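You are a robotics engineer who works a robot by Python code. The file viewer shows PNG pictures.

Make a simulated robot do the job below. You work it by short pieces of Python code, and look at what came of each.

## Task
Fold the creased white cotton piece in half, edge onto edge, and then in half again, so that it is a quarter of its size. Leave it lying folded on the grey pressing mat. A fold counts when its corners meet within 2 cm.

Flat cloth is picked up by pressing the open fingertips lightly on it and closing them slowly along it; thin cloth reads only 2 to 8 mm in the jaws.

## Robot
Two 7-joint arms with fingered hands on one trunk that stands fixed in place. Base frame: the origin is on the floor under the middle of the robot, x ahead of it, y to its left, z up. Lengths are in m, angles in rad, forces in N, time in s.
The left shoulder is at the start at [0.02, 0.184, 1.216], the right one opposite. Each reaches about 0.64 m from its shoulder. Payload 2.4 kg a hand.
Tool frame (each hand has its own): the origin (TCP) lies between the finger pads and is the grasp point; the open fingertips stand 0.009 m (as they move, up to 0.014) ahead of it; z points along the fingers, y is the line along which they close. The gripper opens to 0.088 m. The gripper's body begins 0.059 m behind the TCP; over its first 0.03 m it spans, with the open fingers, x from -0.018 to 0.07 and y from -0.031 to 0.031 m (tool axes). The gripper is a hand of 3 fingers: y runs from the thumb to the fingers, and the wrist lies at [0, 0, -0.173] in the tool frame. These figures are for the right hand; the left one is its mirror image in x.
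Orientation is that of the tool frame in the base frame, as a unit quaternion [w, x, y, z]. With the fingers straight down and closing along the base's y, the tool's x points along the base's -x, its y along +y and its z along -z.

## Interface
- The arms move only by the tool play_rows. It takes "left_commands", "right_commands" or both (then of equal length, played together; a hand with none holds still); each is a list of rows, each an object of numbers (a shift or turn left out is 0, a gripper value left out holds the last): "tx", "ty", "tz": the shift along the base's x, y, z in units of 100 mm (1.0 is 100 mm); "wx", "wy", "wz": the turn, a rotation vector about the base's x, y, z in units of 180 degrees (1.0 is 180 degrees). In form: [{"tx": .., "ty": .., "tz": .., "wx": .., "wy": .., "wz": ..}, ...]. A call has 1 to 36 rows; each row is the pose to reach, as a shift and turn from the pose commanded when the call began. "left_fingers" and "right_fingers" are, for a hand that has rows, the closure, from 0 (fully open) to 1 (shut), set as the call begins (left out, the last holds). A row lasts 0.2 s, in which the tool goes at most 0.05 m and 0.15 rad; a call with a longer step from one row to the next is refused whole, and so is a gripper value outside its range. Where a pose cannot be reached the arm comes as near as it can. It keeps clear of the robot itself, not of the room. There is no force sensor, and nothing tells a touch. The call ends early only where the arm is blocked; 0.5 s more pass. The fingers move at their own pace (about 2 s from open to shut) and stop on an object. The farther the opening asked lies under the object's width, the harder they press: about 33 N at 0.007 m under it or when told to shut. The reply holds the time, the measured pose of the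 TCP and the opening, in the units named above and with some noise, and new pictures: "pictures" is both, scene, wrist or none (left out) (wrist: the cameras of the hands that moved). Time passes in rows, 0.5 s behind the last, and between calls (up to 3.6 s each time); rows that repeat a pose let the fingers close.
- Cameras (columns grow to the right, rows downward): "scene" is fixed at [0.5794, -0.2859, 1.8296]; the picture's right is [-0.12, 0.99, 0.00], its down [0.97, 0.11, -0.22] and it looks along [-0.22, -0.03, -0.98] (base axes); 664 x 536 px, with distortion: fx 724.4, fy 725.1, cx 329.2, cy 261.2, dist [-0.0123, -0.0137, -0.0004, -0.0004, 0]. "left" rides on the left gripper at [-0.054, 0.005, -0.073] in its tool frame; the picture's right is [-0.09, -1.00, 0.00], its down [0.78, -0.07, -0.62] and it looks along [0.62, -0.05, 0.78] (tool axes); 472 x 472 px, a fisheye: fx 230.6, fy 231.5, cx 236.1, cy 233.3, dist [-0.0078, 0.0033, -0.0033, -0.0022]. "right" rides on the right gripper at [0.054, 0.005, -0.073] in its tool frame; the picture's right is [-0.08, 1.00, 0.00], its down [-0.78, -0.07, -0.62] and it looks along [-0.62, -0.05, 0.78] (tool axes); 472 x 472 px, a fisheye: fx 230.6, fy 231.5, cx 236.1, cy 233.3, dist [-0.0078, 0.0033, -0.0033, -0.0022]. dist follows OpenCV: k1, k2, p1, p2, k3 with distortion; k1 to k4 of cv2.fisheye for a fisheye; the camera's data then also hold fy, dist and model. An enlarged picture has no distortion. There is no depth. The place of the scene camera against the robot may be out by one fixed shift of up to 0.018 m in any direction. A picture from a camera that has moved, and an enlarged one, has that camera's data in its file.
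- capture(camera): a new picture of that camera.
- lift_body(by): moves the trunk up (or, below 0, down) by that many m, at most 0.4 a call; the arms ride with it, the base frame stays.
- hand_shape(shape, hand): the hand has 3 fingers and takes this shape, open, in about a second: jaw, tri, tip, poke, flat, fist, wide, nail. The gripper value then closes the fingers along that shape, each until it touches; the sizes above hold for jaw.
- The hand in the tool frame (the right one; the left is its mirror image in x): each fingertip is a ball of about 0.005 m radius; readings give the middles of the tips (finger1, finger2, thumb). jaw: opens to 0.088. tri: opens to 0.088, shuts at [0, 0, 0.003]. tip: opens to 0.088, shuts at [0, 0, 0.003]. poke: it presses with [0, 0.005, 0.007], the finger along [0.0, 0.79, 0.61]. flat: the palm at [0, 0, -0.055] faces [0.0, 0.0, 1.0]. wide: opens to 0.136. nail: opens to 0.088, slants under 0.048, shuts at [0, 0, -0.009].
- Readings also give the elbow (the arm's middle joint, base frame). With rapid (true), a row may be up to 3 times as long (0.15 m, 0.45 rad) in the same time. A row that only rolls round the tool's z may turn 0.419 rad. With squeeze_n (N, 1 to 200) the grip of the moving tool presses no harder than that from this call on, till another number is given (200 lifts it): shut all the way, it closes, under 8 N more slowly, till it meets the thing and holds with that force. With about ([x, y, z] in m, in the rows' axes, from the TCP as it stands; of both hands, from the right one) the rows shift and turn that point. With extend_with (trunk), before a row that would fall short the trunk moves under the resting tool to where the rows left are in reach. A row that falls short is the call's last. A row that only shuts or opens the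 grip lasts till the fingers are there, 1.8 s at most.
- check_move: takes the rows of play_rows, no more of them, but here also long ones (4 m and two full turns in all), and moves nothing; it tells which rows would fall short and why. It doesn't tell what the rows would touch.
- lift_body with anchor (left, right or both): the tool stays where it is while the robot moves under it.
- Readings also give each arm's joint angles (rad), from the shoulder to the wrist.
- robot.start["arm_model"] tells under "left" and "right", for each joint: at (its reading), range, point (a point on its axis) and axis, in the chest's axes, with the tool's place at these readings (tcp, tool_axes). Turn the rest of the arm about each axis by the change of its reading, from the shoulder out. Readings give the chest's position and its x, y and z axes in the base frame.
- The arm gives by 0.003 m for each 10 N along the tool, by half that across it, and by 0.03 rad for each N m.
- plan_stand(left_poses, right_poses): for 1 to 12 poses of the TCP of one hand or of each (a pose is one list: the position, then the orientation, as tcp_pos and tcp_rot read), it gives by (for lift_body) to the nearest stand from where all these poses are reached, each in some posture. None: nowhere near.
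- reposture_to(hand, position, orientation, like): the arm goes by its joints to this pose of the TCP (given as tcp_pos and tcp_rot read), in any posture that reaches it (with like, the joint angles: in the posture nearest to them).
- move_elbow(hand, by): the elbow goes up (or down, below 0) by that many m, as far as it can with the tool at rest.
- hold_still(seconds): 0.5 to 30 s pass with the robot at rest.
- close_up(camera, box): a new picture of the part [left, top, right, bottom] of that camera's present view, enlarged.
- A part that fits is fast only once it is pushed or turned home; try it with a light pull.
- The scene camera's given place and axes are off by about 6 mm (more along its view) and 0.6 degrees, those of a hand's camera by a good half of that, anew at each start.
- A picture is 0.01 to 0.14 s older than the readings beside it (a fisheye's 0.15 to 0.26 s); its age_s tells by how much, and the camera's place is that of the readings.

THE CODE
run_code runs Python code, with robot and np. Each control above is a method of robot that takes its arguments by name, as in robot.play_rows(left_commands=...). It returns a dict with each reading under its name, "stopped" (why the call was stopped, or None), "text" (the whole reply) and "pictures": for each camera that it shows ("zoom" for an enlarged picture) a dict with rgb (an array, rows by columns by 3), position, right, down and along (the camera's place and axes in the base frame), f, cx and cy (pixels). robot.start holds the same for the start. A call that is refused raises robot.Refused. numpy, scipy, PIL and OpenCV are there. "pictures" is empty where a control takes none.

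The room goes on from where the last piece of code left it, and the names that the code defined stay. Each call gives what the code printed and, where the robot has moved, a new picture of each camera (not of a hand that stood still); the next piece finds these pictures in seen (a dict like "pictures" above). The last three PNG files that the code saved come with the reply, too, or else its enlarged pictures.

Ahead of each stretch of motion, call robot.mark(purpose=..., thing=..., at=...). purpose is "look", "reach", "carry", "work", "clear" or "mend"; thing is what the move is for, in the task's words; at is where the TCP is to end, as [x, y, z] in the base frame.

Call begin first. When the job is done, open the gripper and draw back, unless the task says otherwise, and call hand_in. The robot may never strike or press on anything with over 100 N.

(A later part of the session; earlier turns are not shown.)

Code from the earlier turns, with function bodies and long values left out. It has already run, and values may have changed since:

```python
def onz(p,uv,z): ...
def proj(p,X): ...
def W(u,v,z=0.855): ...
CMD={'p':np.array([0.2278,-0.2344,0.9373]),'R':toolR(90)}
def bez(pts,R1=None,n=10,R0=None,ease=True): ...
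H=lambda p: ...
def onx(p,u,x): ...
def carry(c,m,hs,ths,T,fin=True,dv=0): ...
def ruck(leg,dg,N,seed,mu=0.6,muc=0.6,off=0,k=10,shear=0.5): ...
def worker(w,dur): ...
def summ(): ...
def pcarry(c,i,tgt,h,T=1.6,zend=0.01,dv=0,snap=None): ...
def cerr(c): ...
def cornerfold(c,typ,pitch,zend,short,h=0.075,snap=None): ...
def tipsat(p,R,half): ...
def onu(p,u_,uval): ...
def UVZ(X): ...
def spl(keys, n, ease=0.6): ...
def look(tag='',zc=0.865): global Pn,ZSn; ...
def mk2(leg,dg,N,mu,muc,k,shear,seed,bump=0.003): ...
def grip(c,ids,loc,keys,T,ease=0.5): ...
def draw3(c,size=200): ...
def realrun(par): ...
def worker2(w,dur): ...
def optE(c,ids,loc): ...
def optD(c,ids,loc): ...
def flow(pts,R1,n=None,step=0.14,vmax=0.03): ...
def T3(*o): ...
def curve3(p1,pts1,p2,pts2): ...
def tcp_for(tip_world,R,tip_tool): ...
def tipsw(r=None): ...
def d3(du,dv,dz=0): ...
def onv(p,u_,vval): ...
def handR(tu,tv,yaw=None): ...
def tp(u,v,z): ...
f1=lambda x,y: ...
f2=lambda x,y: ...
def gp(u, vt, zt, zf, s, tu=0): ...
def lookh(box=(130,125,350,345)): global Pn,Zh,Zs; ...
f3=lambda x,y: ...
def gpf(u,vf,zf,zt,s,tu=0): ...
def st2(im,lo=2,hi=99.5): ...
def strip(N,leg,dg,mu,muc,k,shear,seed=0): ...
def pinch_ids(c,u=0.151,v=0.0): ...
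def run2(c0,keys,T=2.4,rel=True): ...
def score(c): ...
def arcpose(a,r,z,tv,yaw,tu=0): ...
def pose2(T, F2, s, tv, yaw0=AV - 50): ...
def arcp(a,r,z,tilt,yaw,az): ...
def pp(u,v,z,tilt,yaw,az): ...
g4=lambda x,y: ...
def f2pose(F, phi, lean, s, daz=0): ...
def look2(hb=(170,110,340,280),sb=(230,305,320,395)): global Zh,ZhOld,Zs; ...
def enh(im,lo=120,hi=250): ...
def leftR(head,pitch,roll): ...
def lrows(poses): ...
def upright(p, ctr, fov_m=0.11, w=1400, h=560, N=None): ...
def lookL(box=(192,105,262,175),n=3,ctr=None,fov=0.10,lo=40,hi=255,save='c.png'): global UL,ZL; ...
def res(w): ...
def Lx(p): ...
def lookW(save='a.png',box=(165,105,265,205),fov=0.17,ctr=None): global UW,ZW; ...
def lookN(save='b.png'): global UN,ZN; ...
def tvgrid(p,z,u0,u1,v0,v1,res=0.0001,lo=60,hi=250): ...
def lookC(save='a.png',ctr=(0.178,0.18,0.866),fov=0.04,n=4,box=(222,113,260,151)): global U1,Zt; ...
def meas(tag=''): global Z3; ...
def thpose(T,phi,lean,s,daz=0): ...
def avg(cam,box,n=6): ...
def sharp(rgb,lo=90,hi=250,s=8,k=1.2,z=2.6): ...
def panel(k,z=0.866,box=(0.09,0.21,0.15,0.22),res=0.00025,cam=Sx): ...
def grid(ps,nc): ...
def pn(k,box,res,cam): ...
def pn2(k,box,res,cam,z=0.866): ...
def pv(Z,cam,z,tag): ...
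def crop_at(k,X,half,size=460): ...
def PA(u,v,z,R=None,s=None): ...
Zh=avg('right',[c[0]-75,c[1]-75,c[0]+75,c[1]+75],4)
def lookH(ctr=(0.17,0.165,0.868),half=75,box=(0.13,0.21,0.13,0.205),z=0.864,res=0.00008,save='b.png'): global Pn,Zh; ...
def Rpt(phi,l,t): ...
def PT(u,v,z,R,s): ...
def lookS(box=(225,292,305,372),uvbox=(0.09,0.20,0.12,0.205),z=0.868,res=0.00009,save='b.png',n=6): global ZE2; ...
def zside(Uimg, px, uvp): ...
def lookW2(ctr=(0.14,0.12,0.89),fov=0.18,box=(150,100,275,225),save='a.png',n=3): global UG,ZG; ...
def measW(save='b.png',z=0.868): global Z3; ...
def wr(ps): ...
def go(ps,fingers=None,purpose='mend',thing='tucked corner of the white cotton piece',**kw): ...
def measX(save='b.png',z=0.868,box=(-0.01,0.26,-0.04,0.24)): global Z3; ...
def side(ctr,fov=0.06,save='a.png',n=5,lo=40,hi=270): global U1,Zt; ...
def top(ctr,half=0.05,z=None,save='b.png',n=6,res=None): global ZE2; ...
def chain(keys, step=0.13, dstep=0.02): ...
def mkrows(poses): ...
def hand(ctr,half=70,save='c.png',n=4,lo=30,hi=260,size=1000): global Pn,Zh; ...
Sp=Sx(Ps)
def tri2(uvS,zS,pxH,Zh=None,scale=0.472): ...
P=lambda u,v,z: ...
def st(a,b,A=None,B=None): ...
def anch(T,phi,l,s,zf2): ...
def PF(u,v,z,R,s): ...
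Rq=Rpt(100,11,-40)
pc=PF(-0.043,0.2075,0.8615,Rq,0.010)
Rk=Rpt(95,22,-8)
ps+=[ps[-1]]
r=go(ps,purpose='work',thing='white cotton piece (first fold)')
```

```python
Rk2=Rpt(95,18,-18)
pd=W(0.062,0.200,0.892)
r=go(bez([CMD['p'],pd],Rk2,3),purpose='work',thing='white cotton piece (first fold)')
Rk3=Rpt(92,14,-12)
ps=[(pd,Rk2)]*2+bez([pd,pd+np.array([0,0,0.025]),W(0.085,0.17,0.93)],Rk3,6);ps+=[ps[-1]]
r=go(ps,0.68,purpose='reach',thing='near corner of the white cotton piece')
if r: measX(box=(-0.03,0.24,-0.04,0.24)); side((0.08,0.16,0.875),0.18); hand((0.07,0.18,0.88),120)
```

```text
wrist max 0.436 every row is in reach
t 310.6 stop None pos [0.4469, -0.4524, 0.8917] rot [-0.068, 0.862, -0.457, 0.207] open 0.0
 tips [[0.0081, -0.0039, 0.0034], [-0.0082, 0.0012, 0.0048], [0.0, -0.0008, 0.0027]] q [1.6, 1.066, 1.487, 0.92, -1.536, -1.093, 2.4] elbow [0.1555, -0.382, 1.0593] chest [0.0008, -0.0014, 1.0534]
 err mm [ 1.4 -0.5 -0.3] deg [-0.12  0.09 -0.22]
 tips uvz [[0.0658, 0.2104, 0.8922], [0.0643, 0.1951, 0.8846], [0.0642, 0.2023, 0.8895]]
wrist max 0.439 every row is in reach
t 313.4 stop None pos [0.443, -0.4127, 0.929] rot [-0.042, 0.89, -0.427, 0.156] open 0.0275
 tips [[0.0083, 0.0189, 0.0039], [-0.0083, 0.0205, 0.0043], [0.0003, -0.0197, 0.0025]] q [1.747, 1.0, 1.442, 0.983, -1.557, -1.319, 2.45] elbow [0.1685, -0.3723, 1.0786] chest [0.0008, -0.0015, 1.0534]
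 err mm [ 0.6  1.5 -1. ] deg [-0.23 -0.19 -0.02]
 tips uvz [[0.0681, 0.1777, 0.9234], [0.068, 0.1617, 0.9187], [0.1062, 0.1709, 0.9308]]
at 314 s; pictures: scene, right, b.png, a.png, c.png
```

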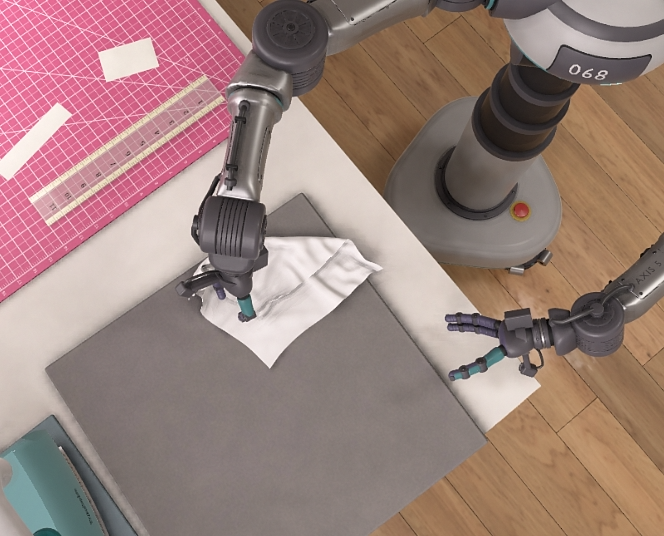

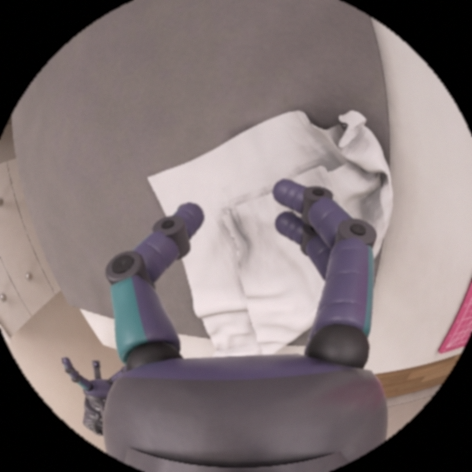

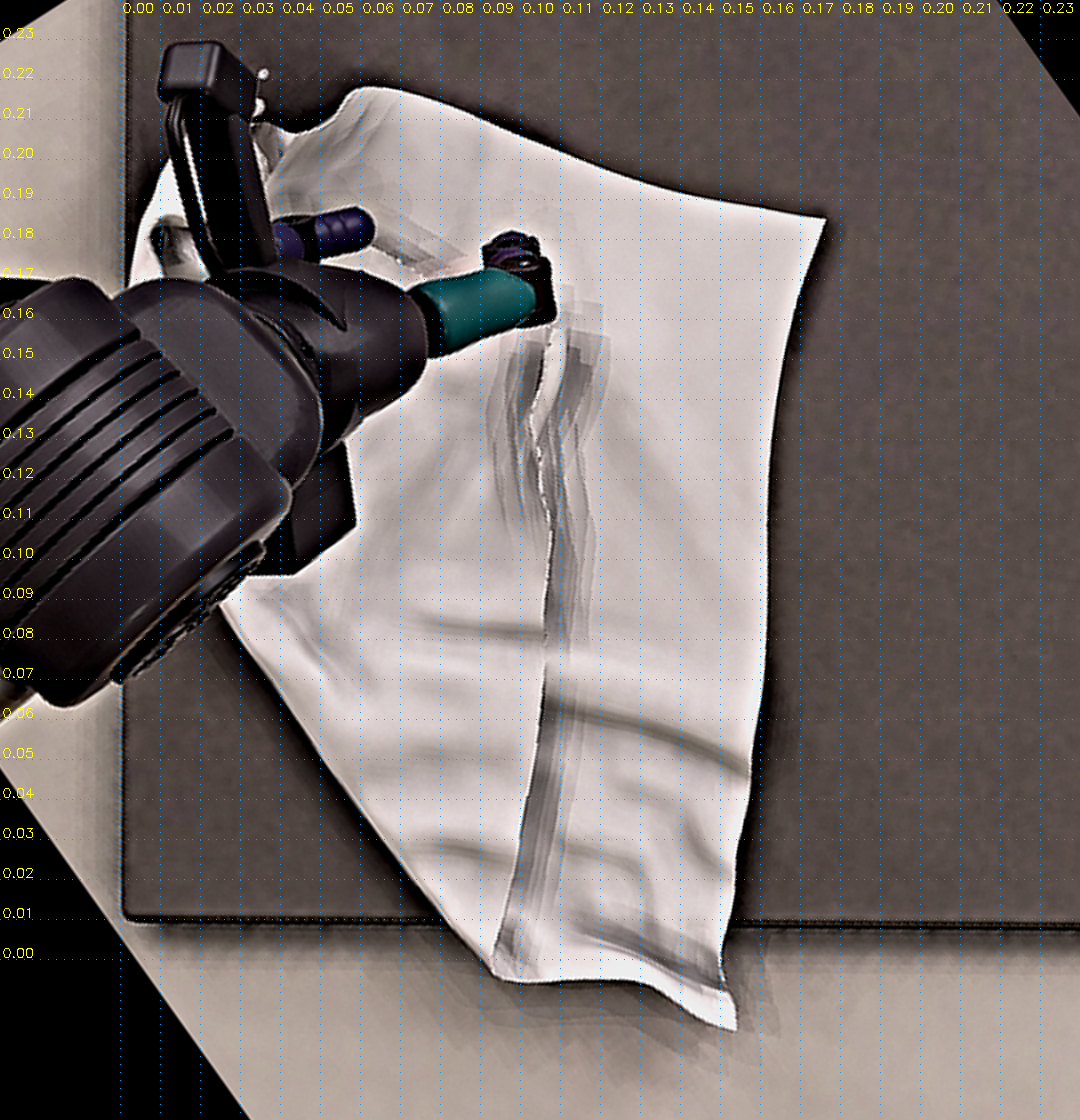

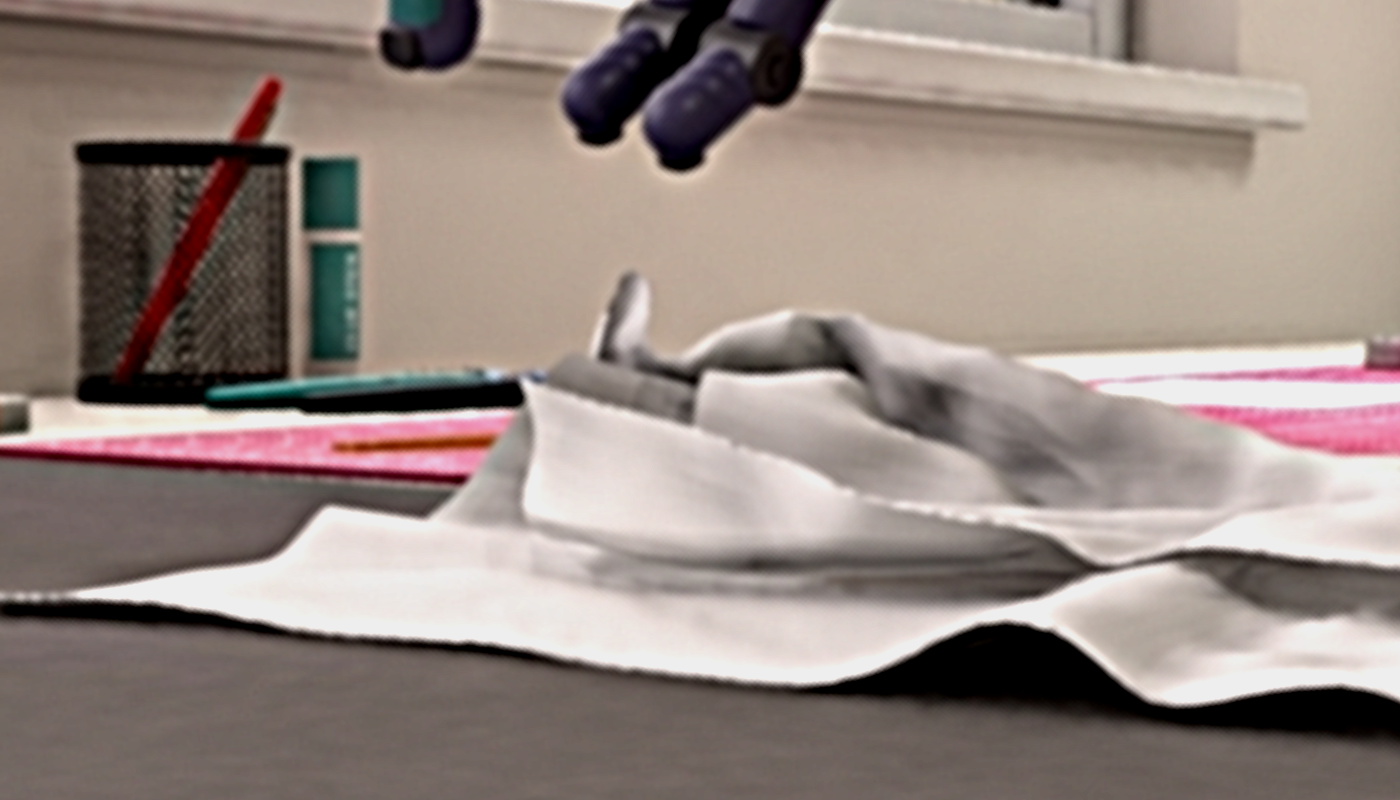

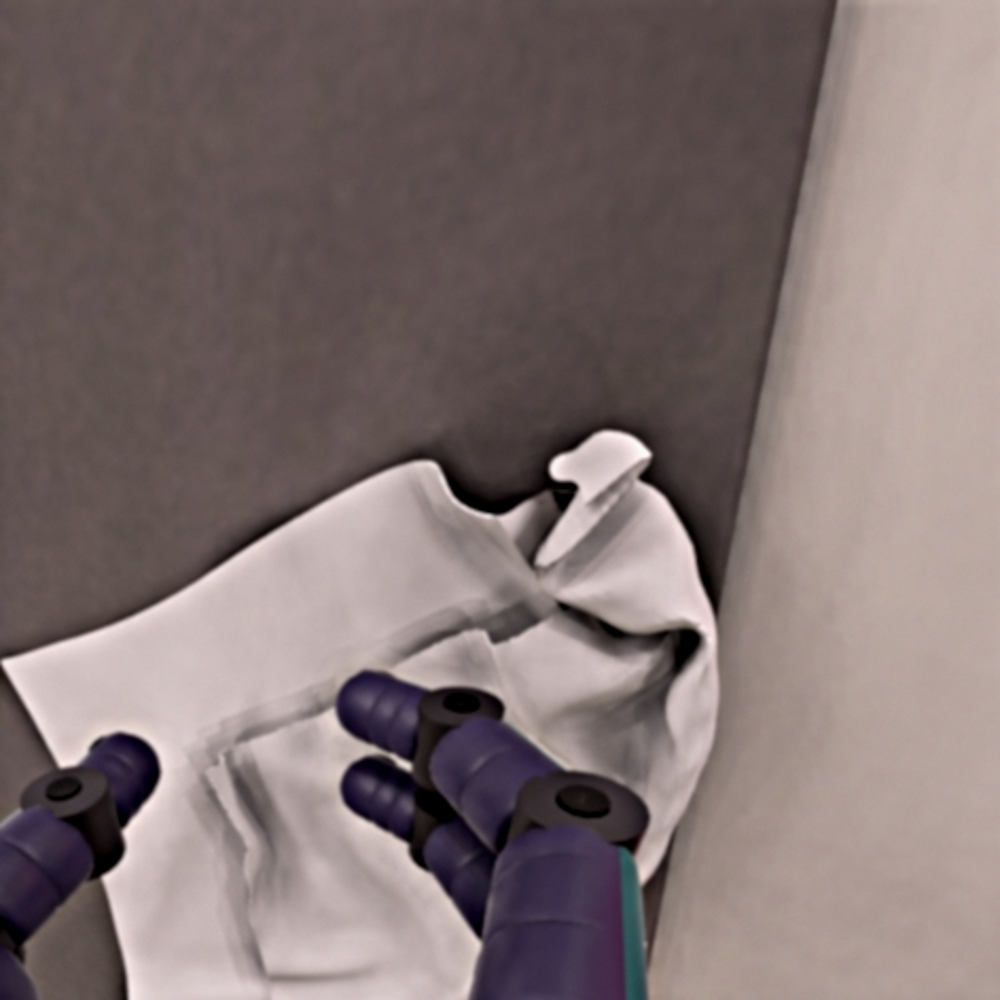

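```python
hand((0.108,0.15,0.88),50,save='b.png')
Rg=Rpt(88,14,0);pg=W(0.106,0.1455,0.880)
ps=bez([CMD['p'],W(0.105,0.147,0.912),pg+np.array([0,0,0.012]),pg],Rg,7);ps+=[ps[-1]]
ZhA=Zh
r=go(ps,0.72,purpose='reach',thing='near corner of the white cotton piece')
if r: hand((0.108,0.15,0.88),60); side((0.107,0.145,0.872),0.09)
```

```text
wrist max 0.428 every row is in reach
t 315.4 stop None pos [0.4411, -0.382, 0.881] rot [0.048, 0.914, -0.386, 0.113] open 0.026
 tips [[0.0092, 0.0172, 0.0035], [-0.0086, 0.0185, 0.0036], [-0.0002, -0.018, 0.0017]] q [1.627, 0.892, 1.422, 1.028, -1.689, -1.356, 2.529] elbow [0.1926, -0.3546, 1.0601] chest [0.0002, -0.0008, 1.0552]
 err mm [-0.4 -0.   1. ] deg [-0.1  -0.05  0.  ]
 tips uvz [[0.0889, 0.1556, 0.8799], [0.087, 0.1385, 0.8754], [0.1237, 0.1449, 0.8793]]
at 315 s; pictures: scene, right, b.png, c.png, a.png
```

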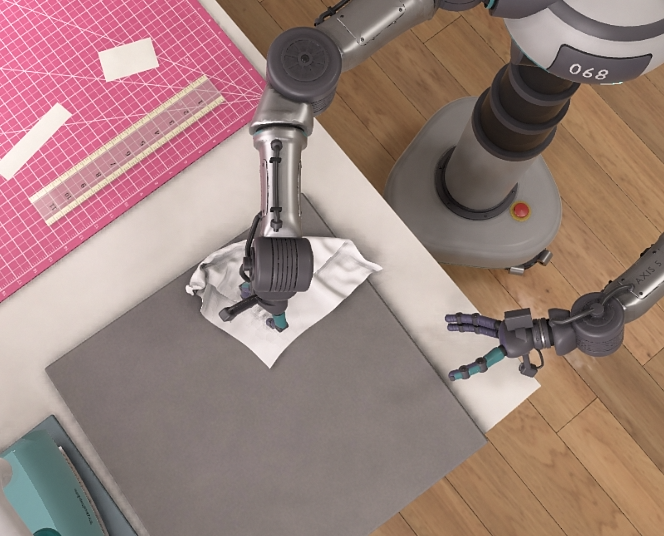

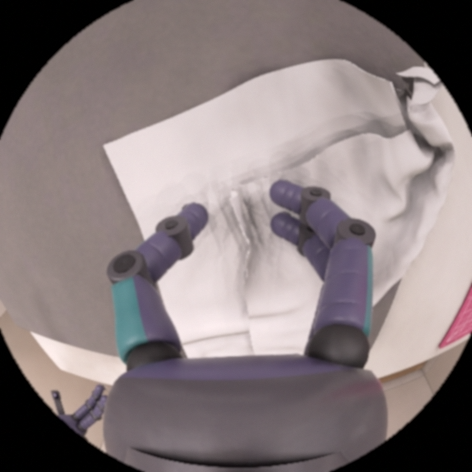

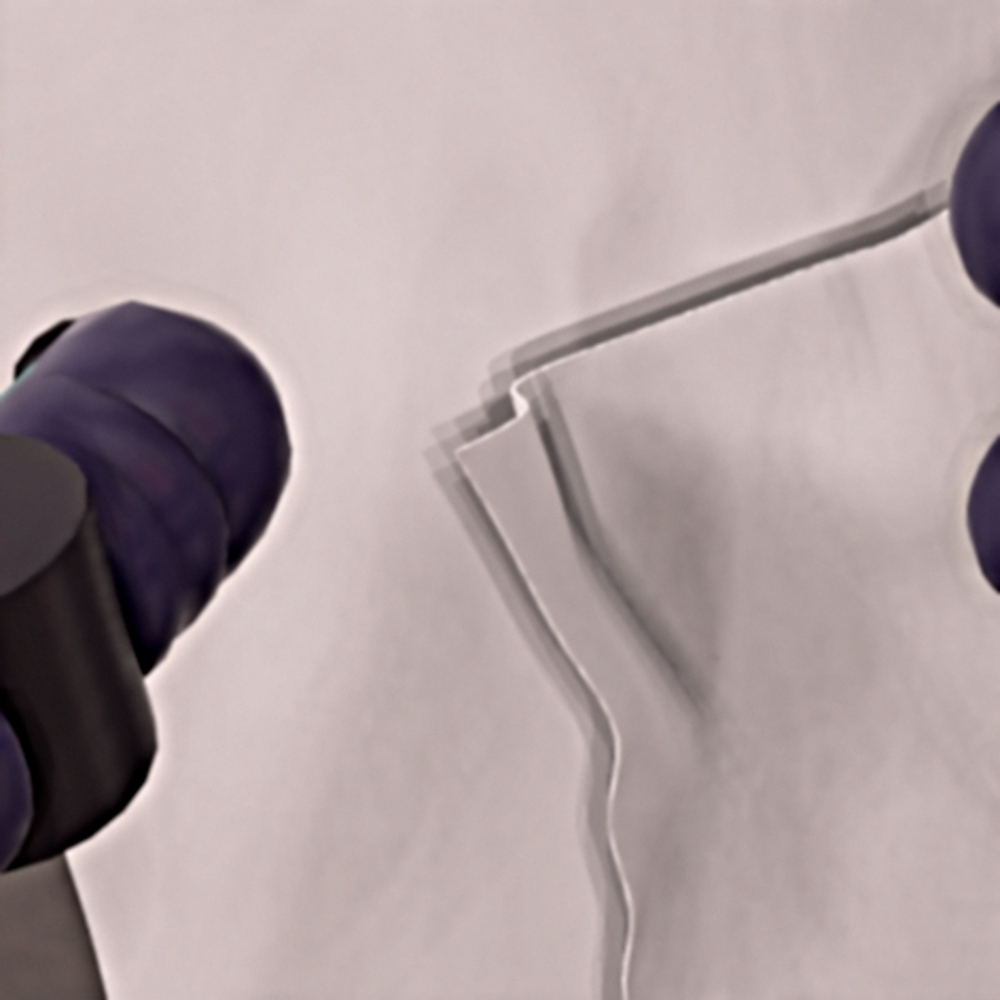

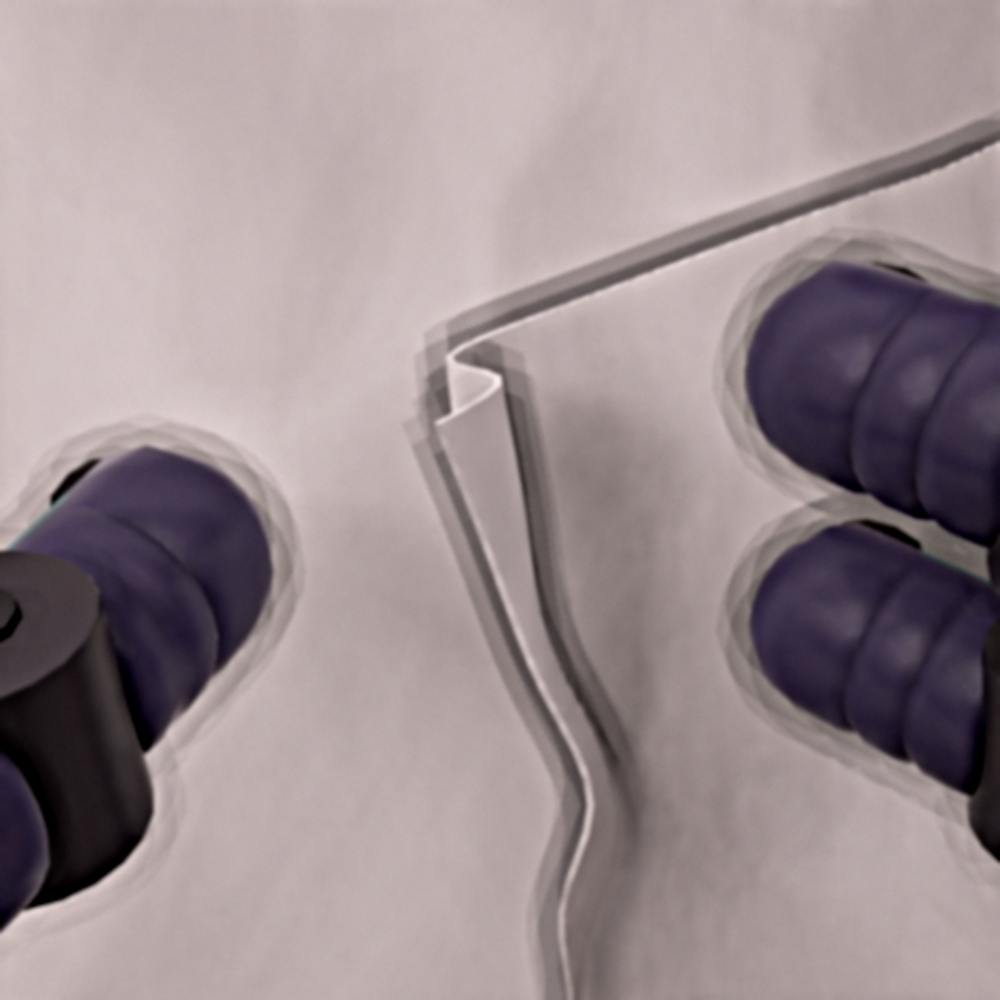

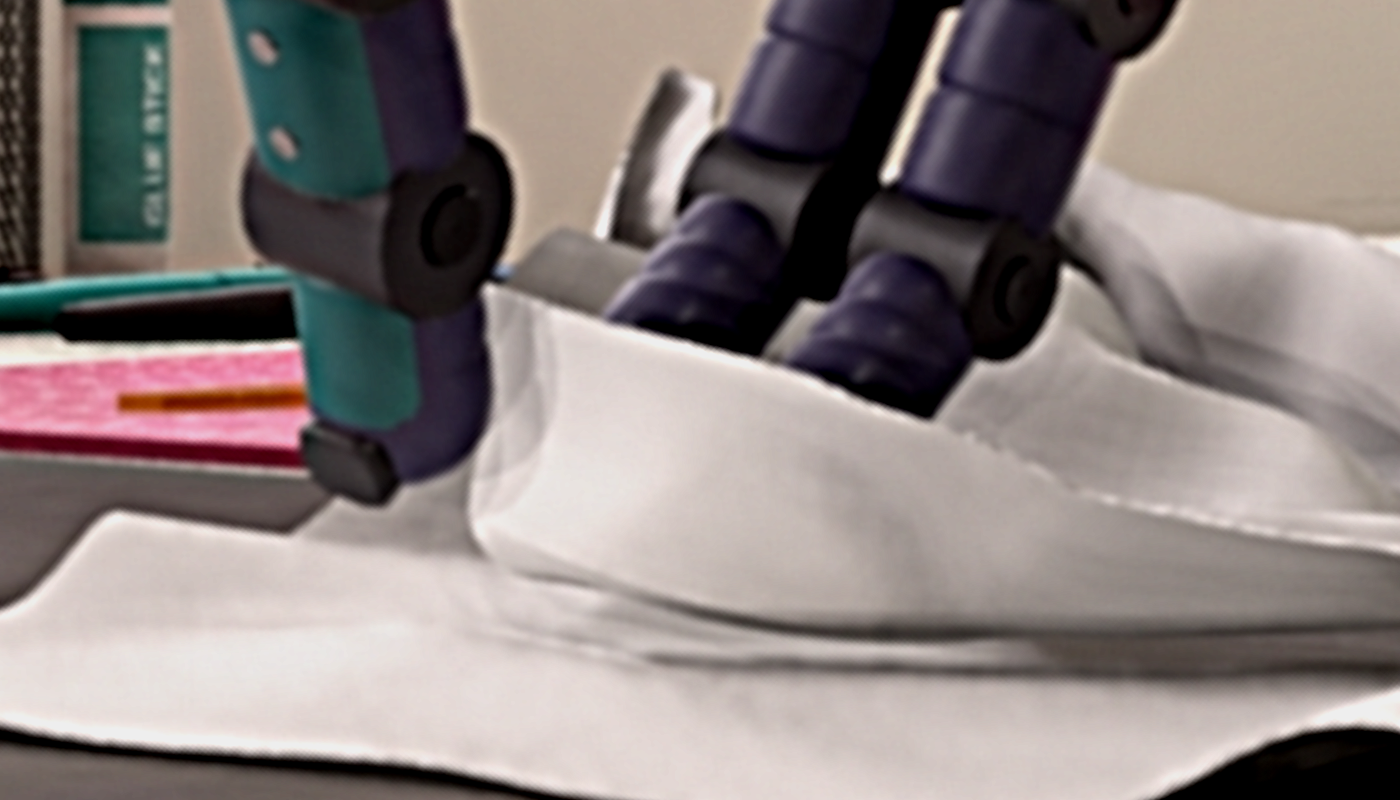

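```python
pg2=W(0.107,0.1455,0.880)
r=go([(pg2,Rg)]*7,1.0,purpose='reach',thing='near corner of the white cotton piece',squeeze_n=5)
if r: hand((0.108,0.15,0.88),55)
```

```text
wrist max 0.427 every row is in reach
t 318.0 stop None pos [0.4423, -0.3801, 0.8804] rot [0.048, 0.914, -0.387, 0.113] open 0.0003
 tips [[0.0077, 0.0, 0.0045], [-0.0081, 0.0003, 0.005], [0.0001, -0.004, 0.005]] q [1.628, 0.892, 1.422, 1.031, -1.688, -1.356, 2.534] elbow [0.1926, -0.3546, 1.0601] chest [0.0001, -0.0008, 1.0552]
 err mm [0.1 1.2 0.4] deg [-0.08 -0.06 -0.1 ]
 tips uvz [[0.1082, 0.1532, 0.8779], [0.1074, 0.1381, 0.8736], [0.1119, 0.1459, 0.8756]]
at 318 s; pictures: scene, right, c.png
```

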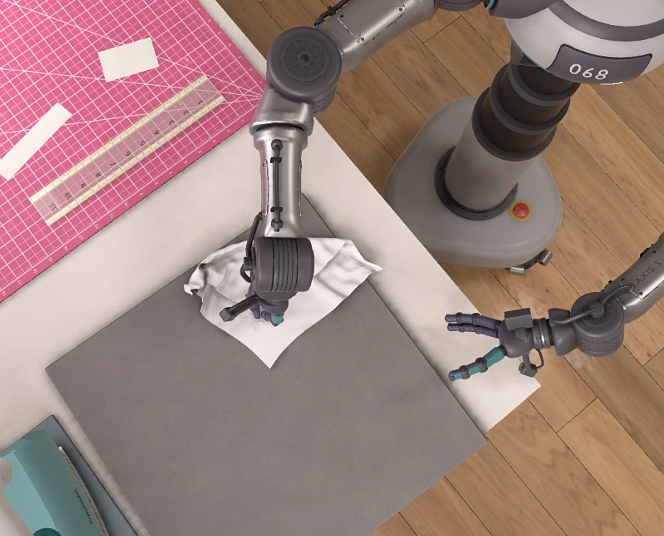

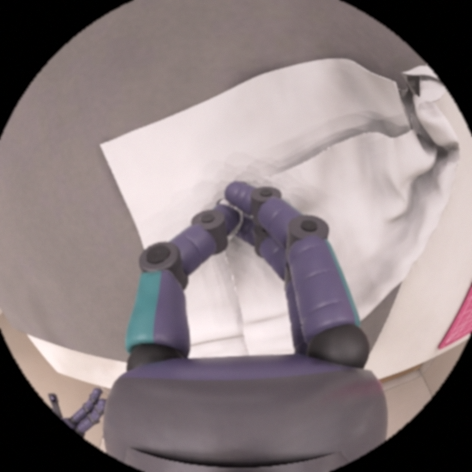

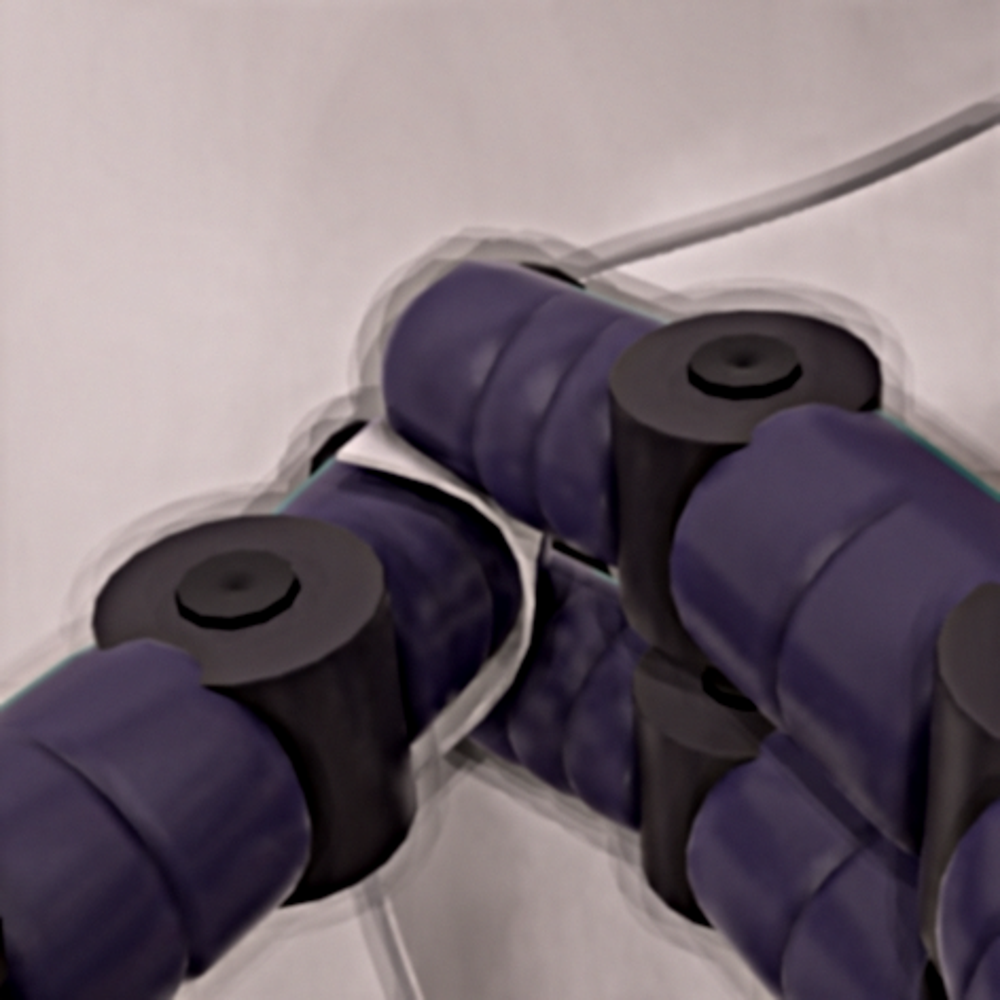

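```python
Rm=Rpt(60,8,0);Re=Rpt(30,4,12)
ps=bez([CMD['p'],W(0.105,0.13,0.915),W(0.07,0.07,0.945),W(0.055,0.04,0.945)],Rm,9,ease=False)
ps+=[ps[-1]]
r=go(ps,purpose='work',thing='white cotton piece (first fold)')
if r: measX(box=(-0.03,0.24,-0.04,0.24)); side((0.07,0.08,0.89),0.30)
```

```text
wrist max 0.421 every row is in reach
t 320.2 stop None pos [0.3323, -0.3382, 0.946] rot [0.012, 0.986, -0.153, 0.068] open 0.0003
 tips [[0.0073, -0.0012, 0.0044], [-0.0081, 0.0003, 0.005], [-0.0003, -0.0038, 0.0031]] q [1.895, 1.306, 1.435, 1.787, -1.55, -1.63, 2.353] elbow [0.1041, -0.4069, 1.0816] chest [0.0001, -0.0009, 1.0552]
 err mm [-0.5 -0.1  1. ] deg [-0.13  0.13  0.14]
 tips uvz [[0.0595, 0.0459, 0.9426], [0.0506, 0.0336, 0.9399], [0.0579, 0.038, 0.9429]]
at 321 s; pictures: scene, right, b.png, a.png
```

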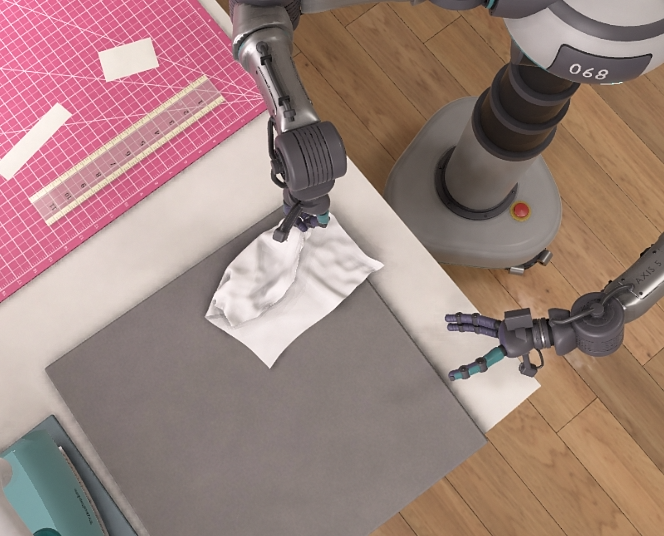

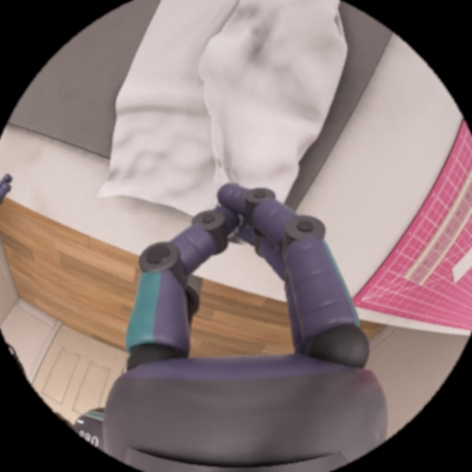

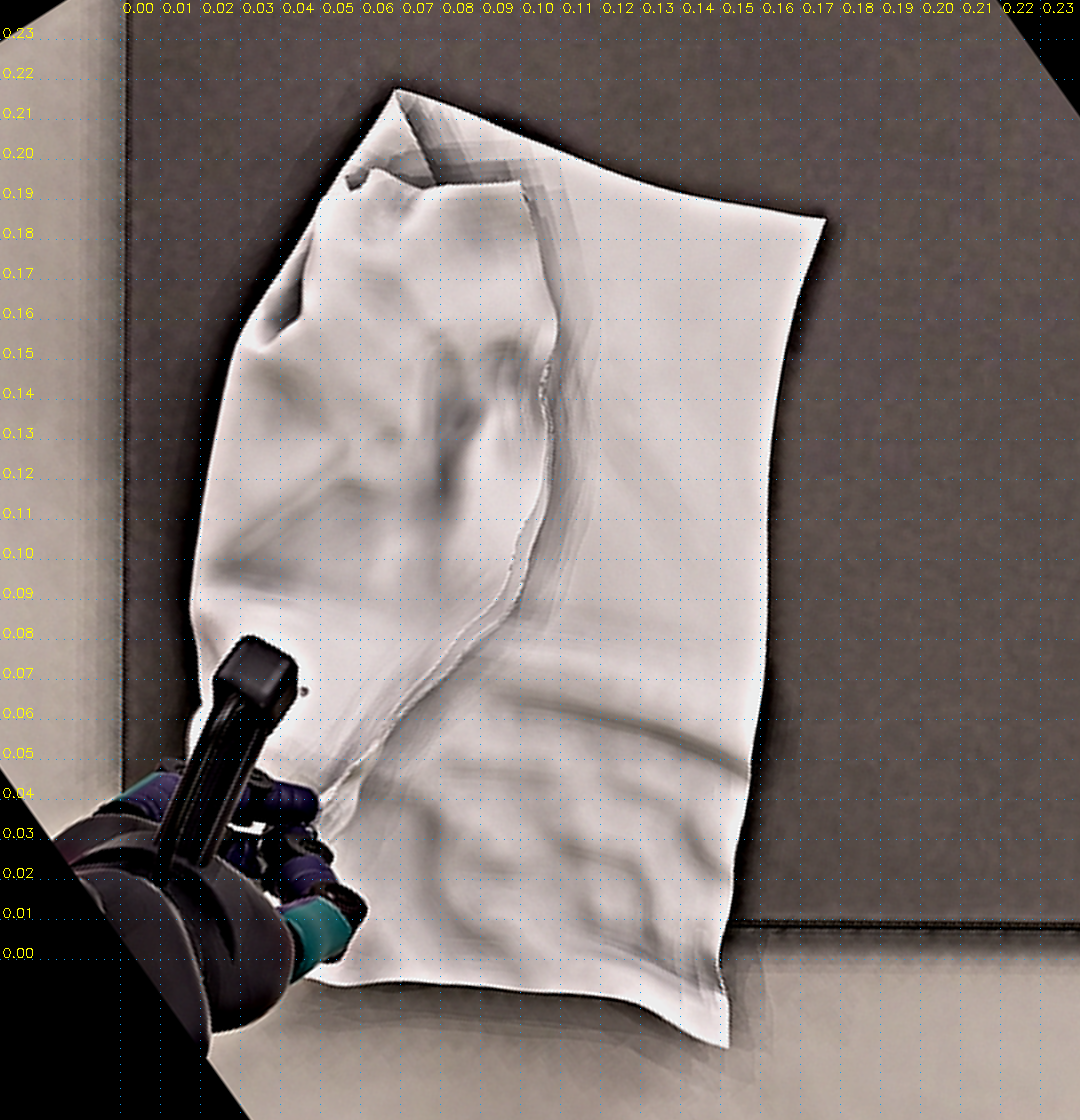

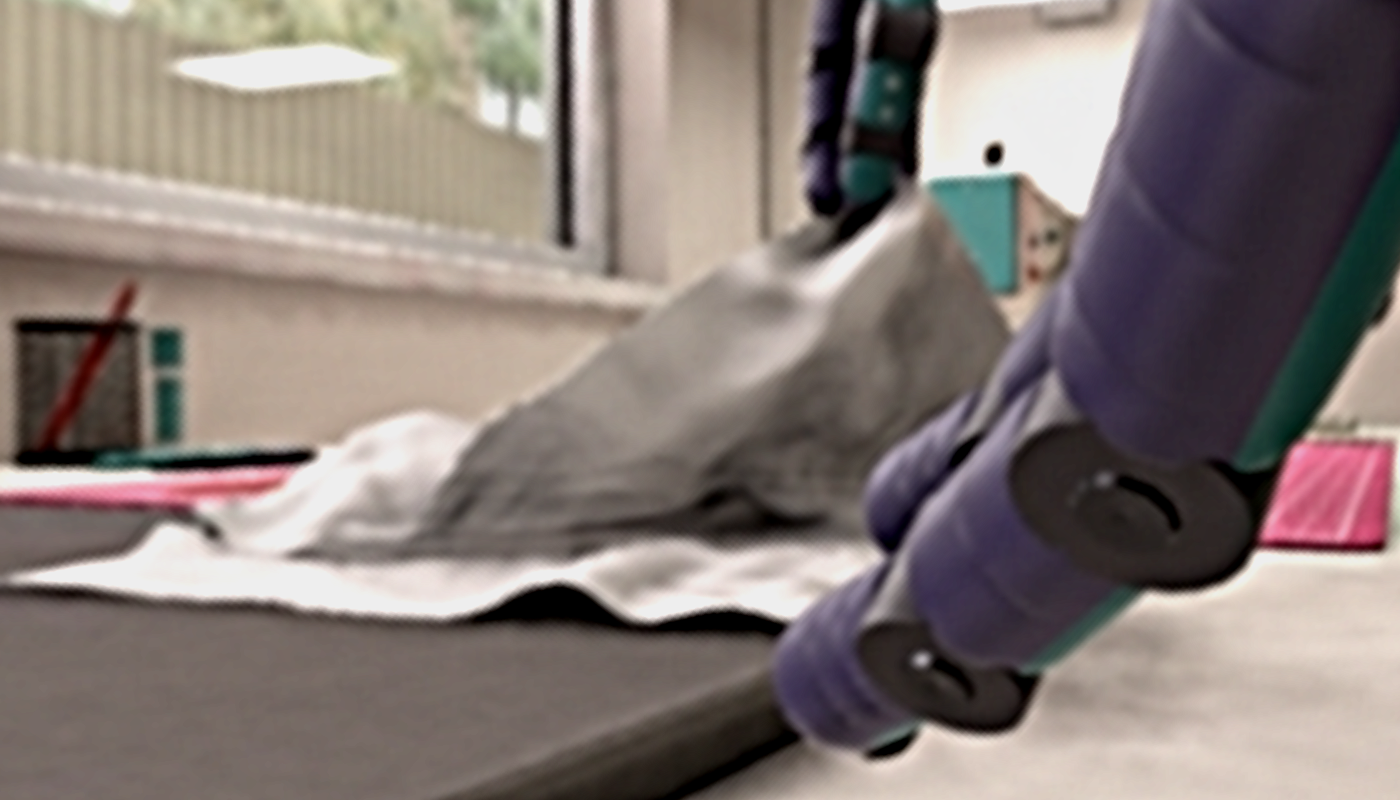

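```python
top((0.075,0.175,0.875),0.05); side((0.085,0.18,0.865),0.12,n=8)
hand((0.08,0.17,0.87),60)
```

```text
at 321 s; pictures: b.png, a.png, c.png
```

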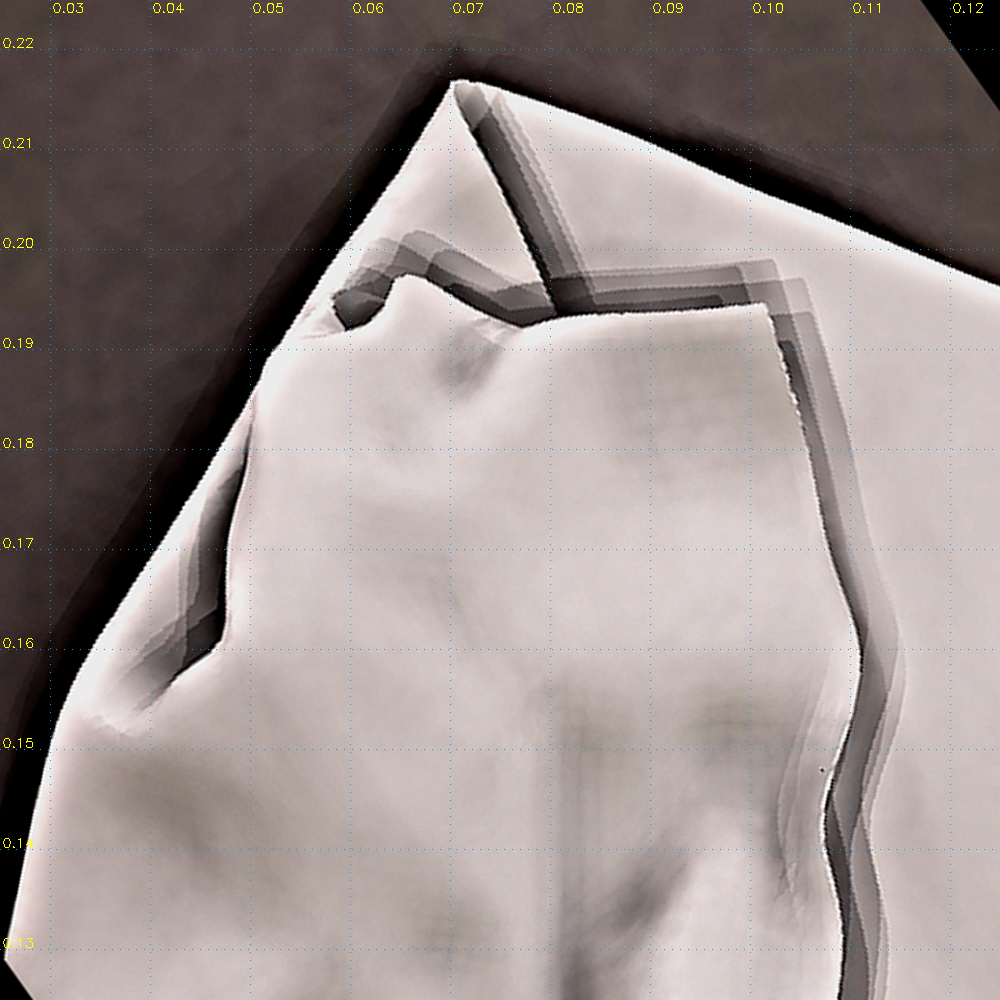

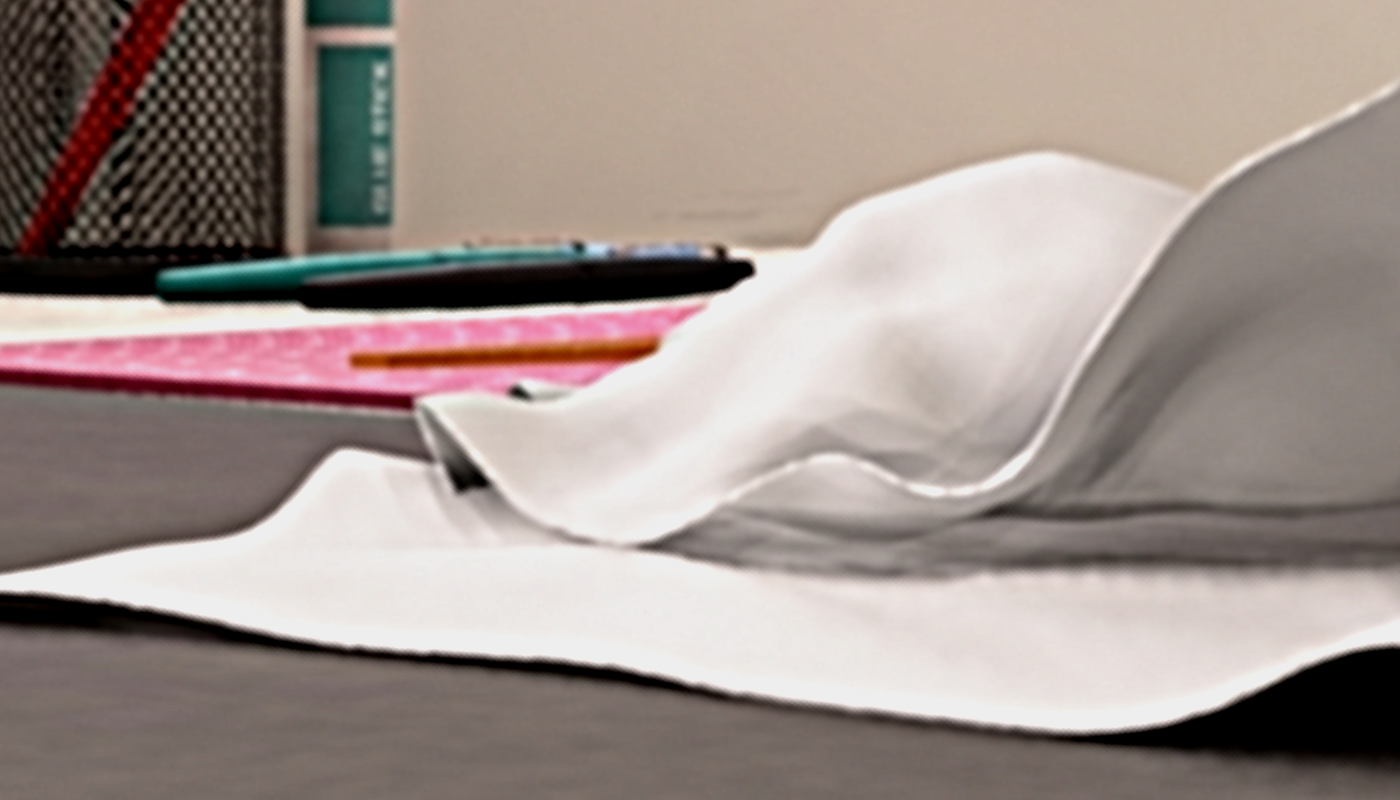

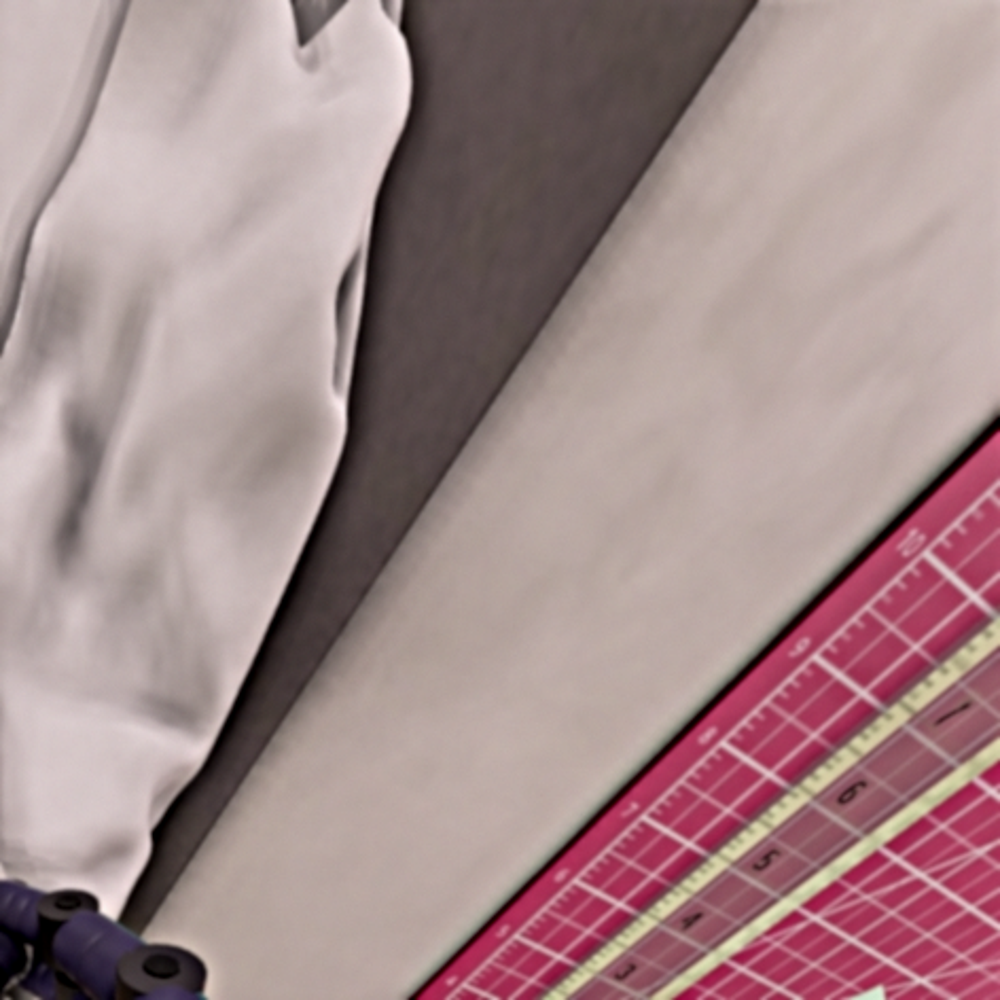

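```python
Re=Rpt(25,0,20)
ps=bez([CMD['p'],W(0.085,0.02,0.94),W(0.12,0.0,0.915),W(0.136,-0.008,0.885)],Re,9);ps+=[ps[-1]]
r=go(ps,purpose='work',thing='white cotton piece (first fold)')
if r: measX(box=(-0.03,0.24,-0.04,0.24)); hand((0.145,-0.01,0.87),80); top((0.10,0.175,0.875),0.05,save='a.png')
```

```text
wrist max 0.328 every row is in reach
t 323.2 stop None pos [0.3623, -0.2462, 0.8832] rot [0.17, 0.974, 0.148, 0.027] open 0.0003
 tips [[0.0082, -0.0027, 0.0029], [-0.0081, 0.0003, 0.005], [-0.0003, -0.0038, 0.0031]] q [1.745, 0.869, 1.316, 1.82, -1.772, -1.63, 2.21] elbow [0.1942, -0.3497, 1.0741] chest [0.0011, 0.0006, 1.0539]
 err mm [ 1.7  1.9 -1.8] deg [ 0.21 -0.07  0.1 ]
 tips uvz [[0.1467, -0.0062, 0.8796], [0.1304, -0.0099, 0.8786], [0.1394, -0.0107, 0.879]]
at 323 s; pictures: scene, right, b.png, c.png, a.png
```

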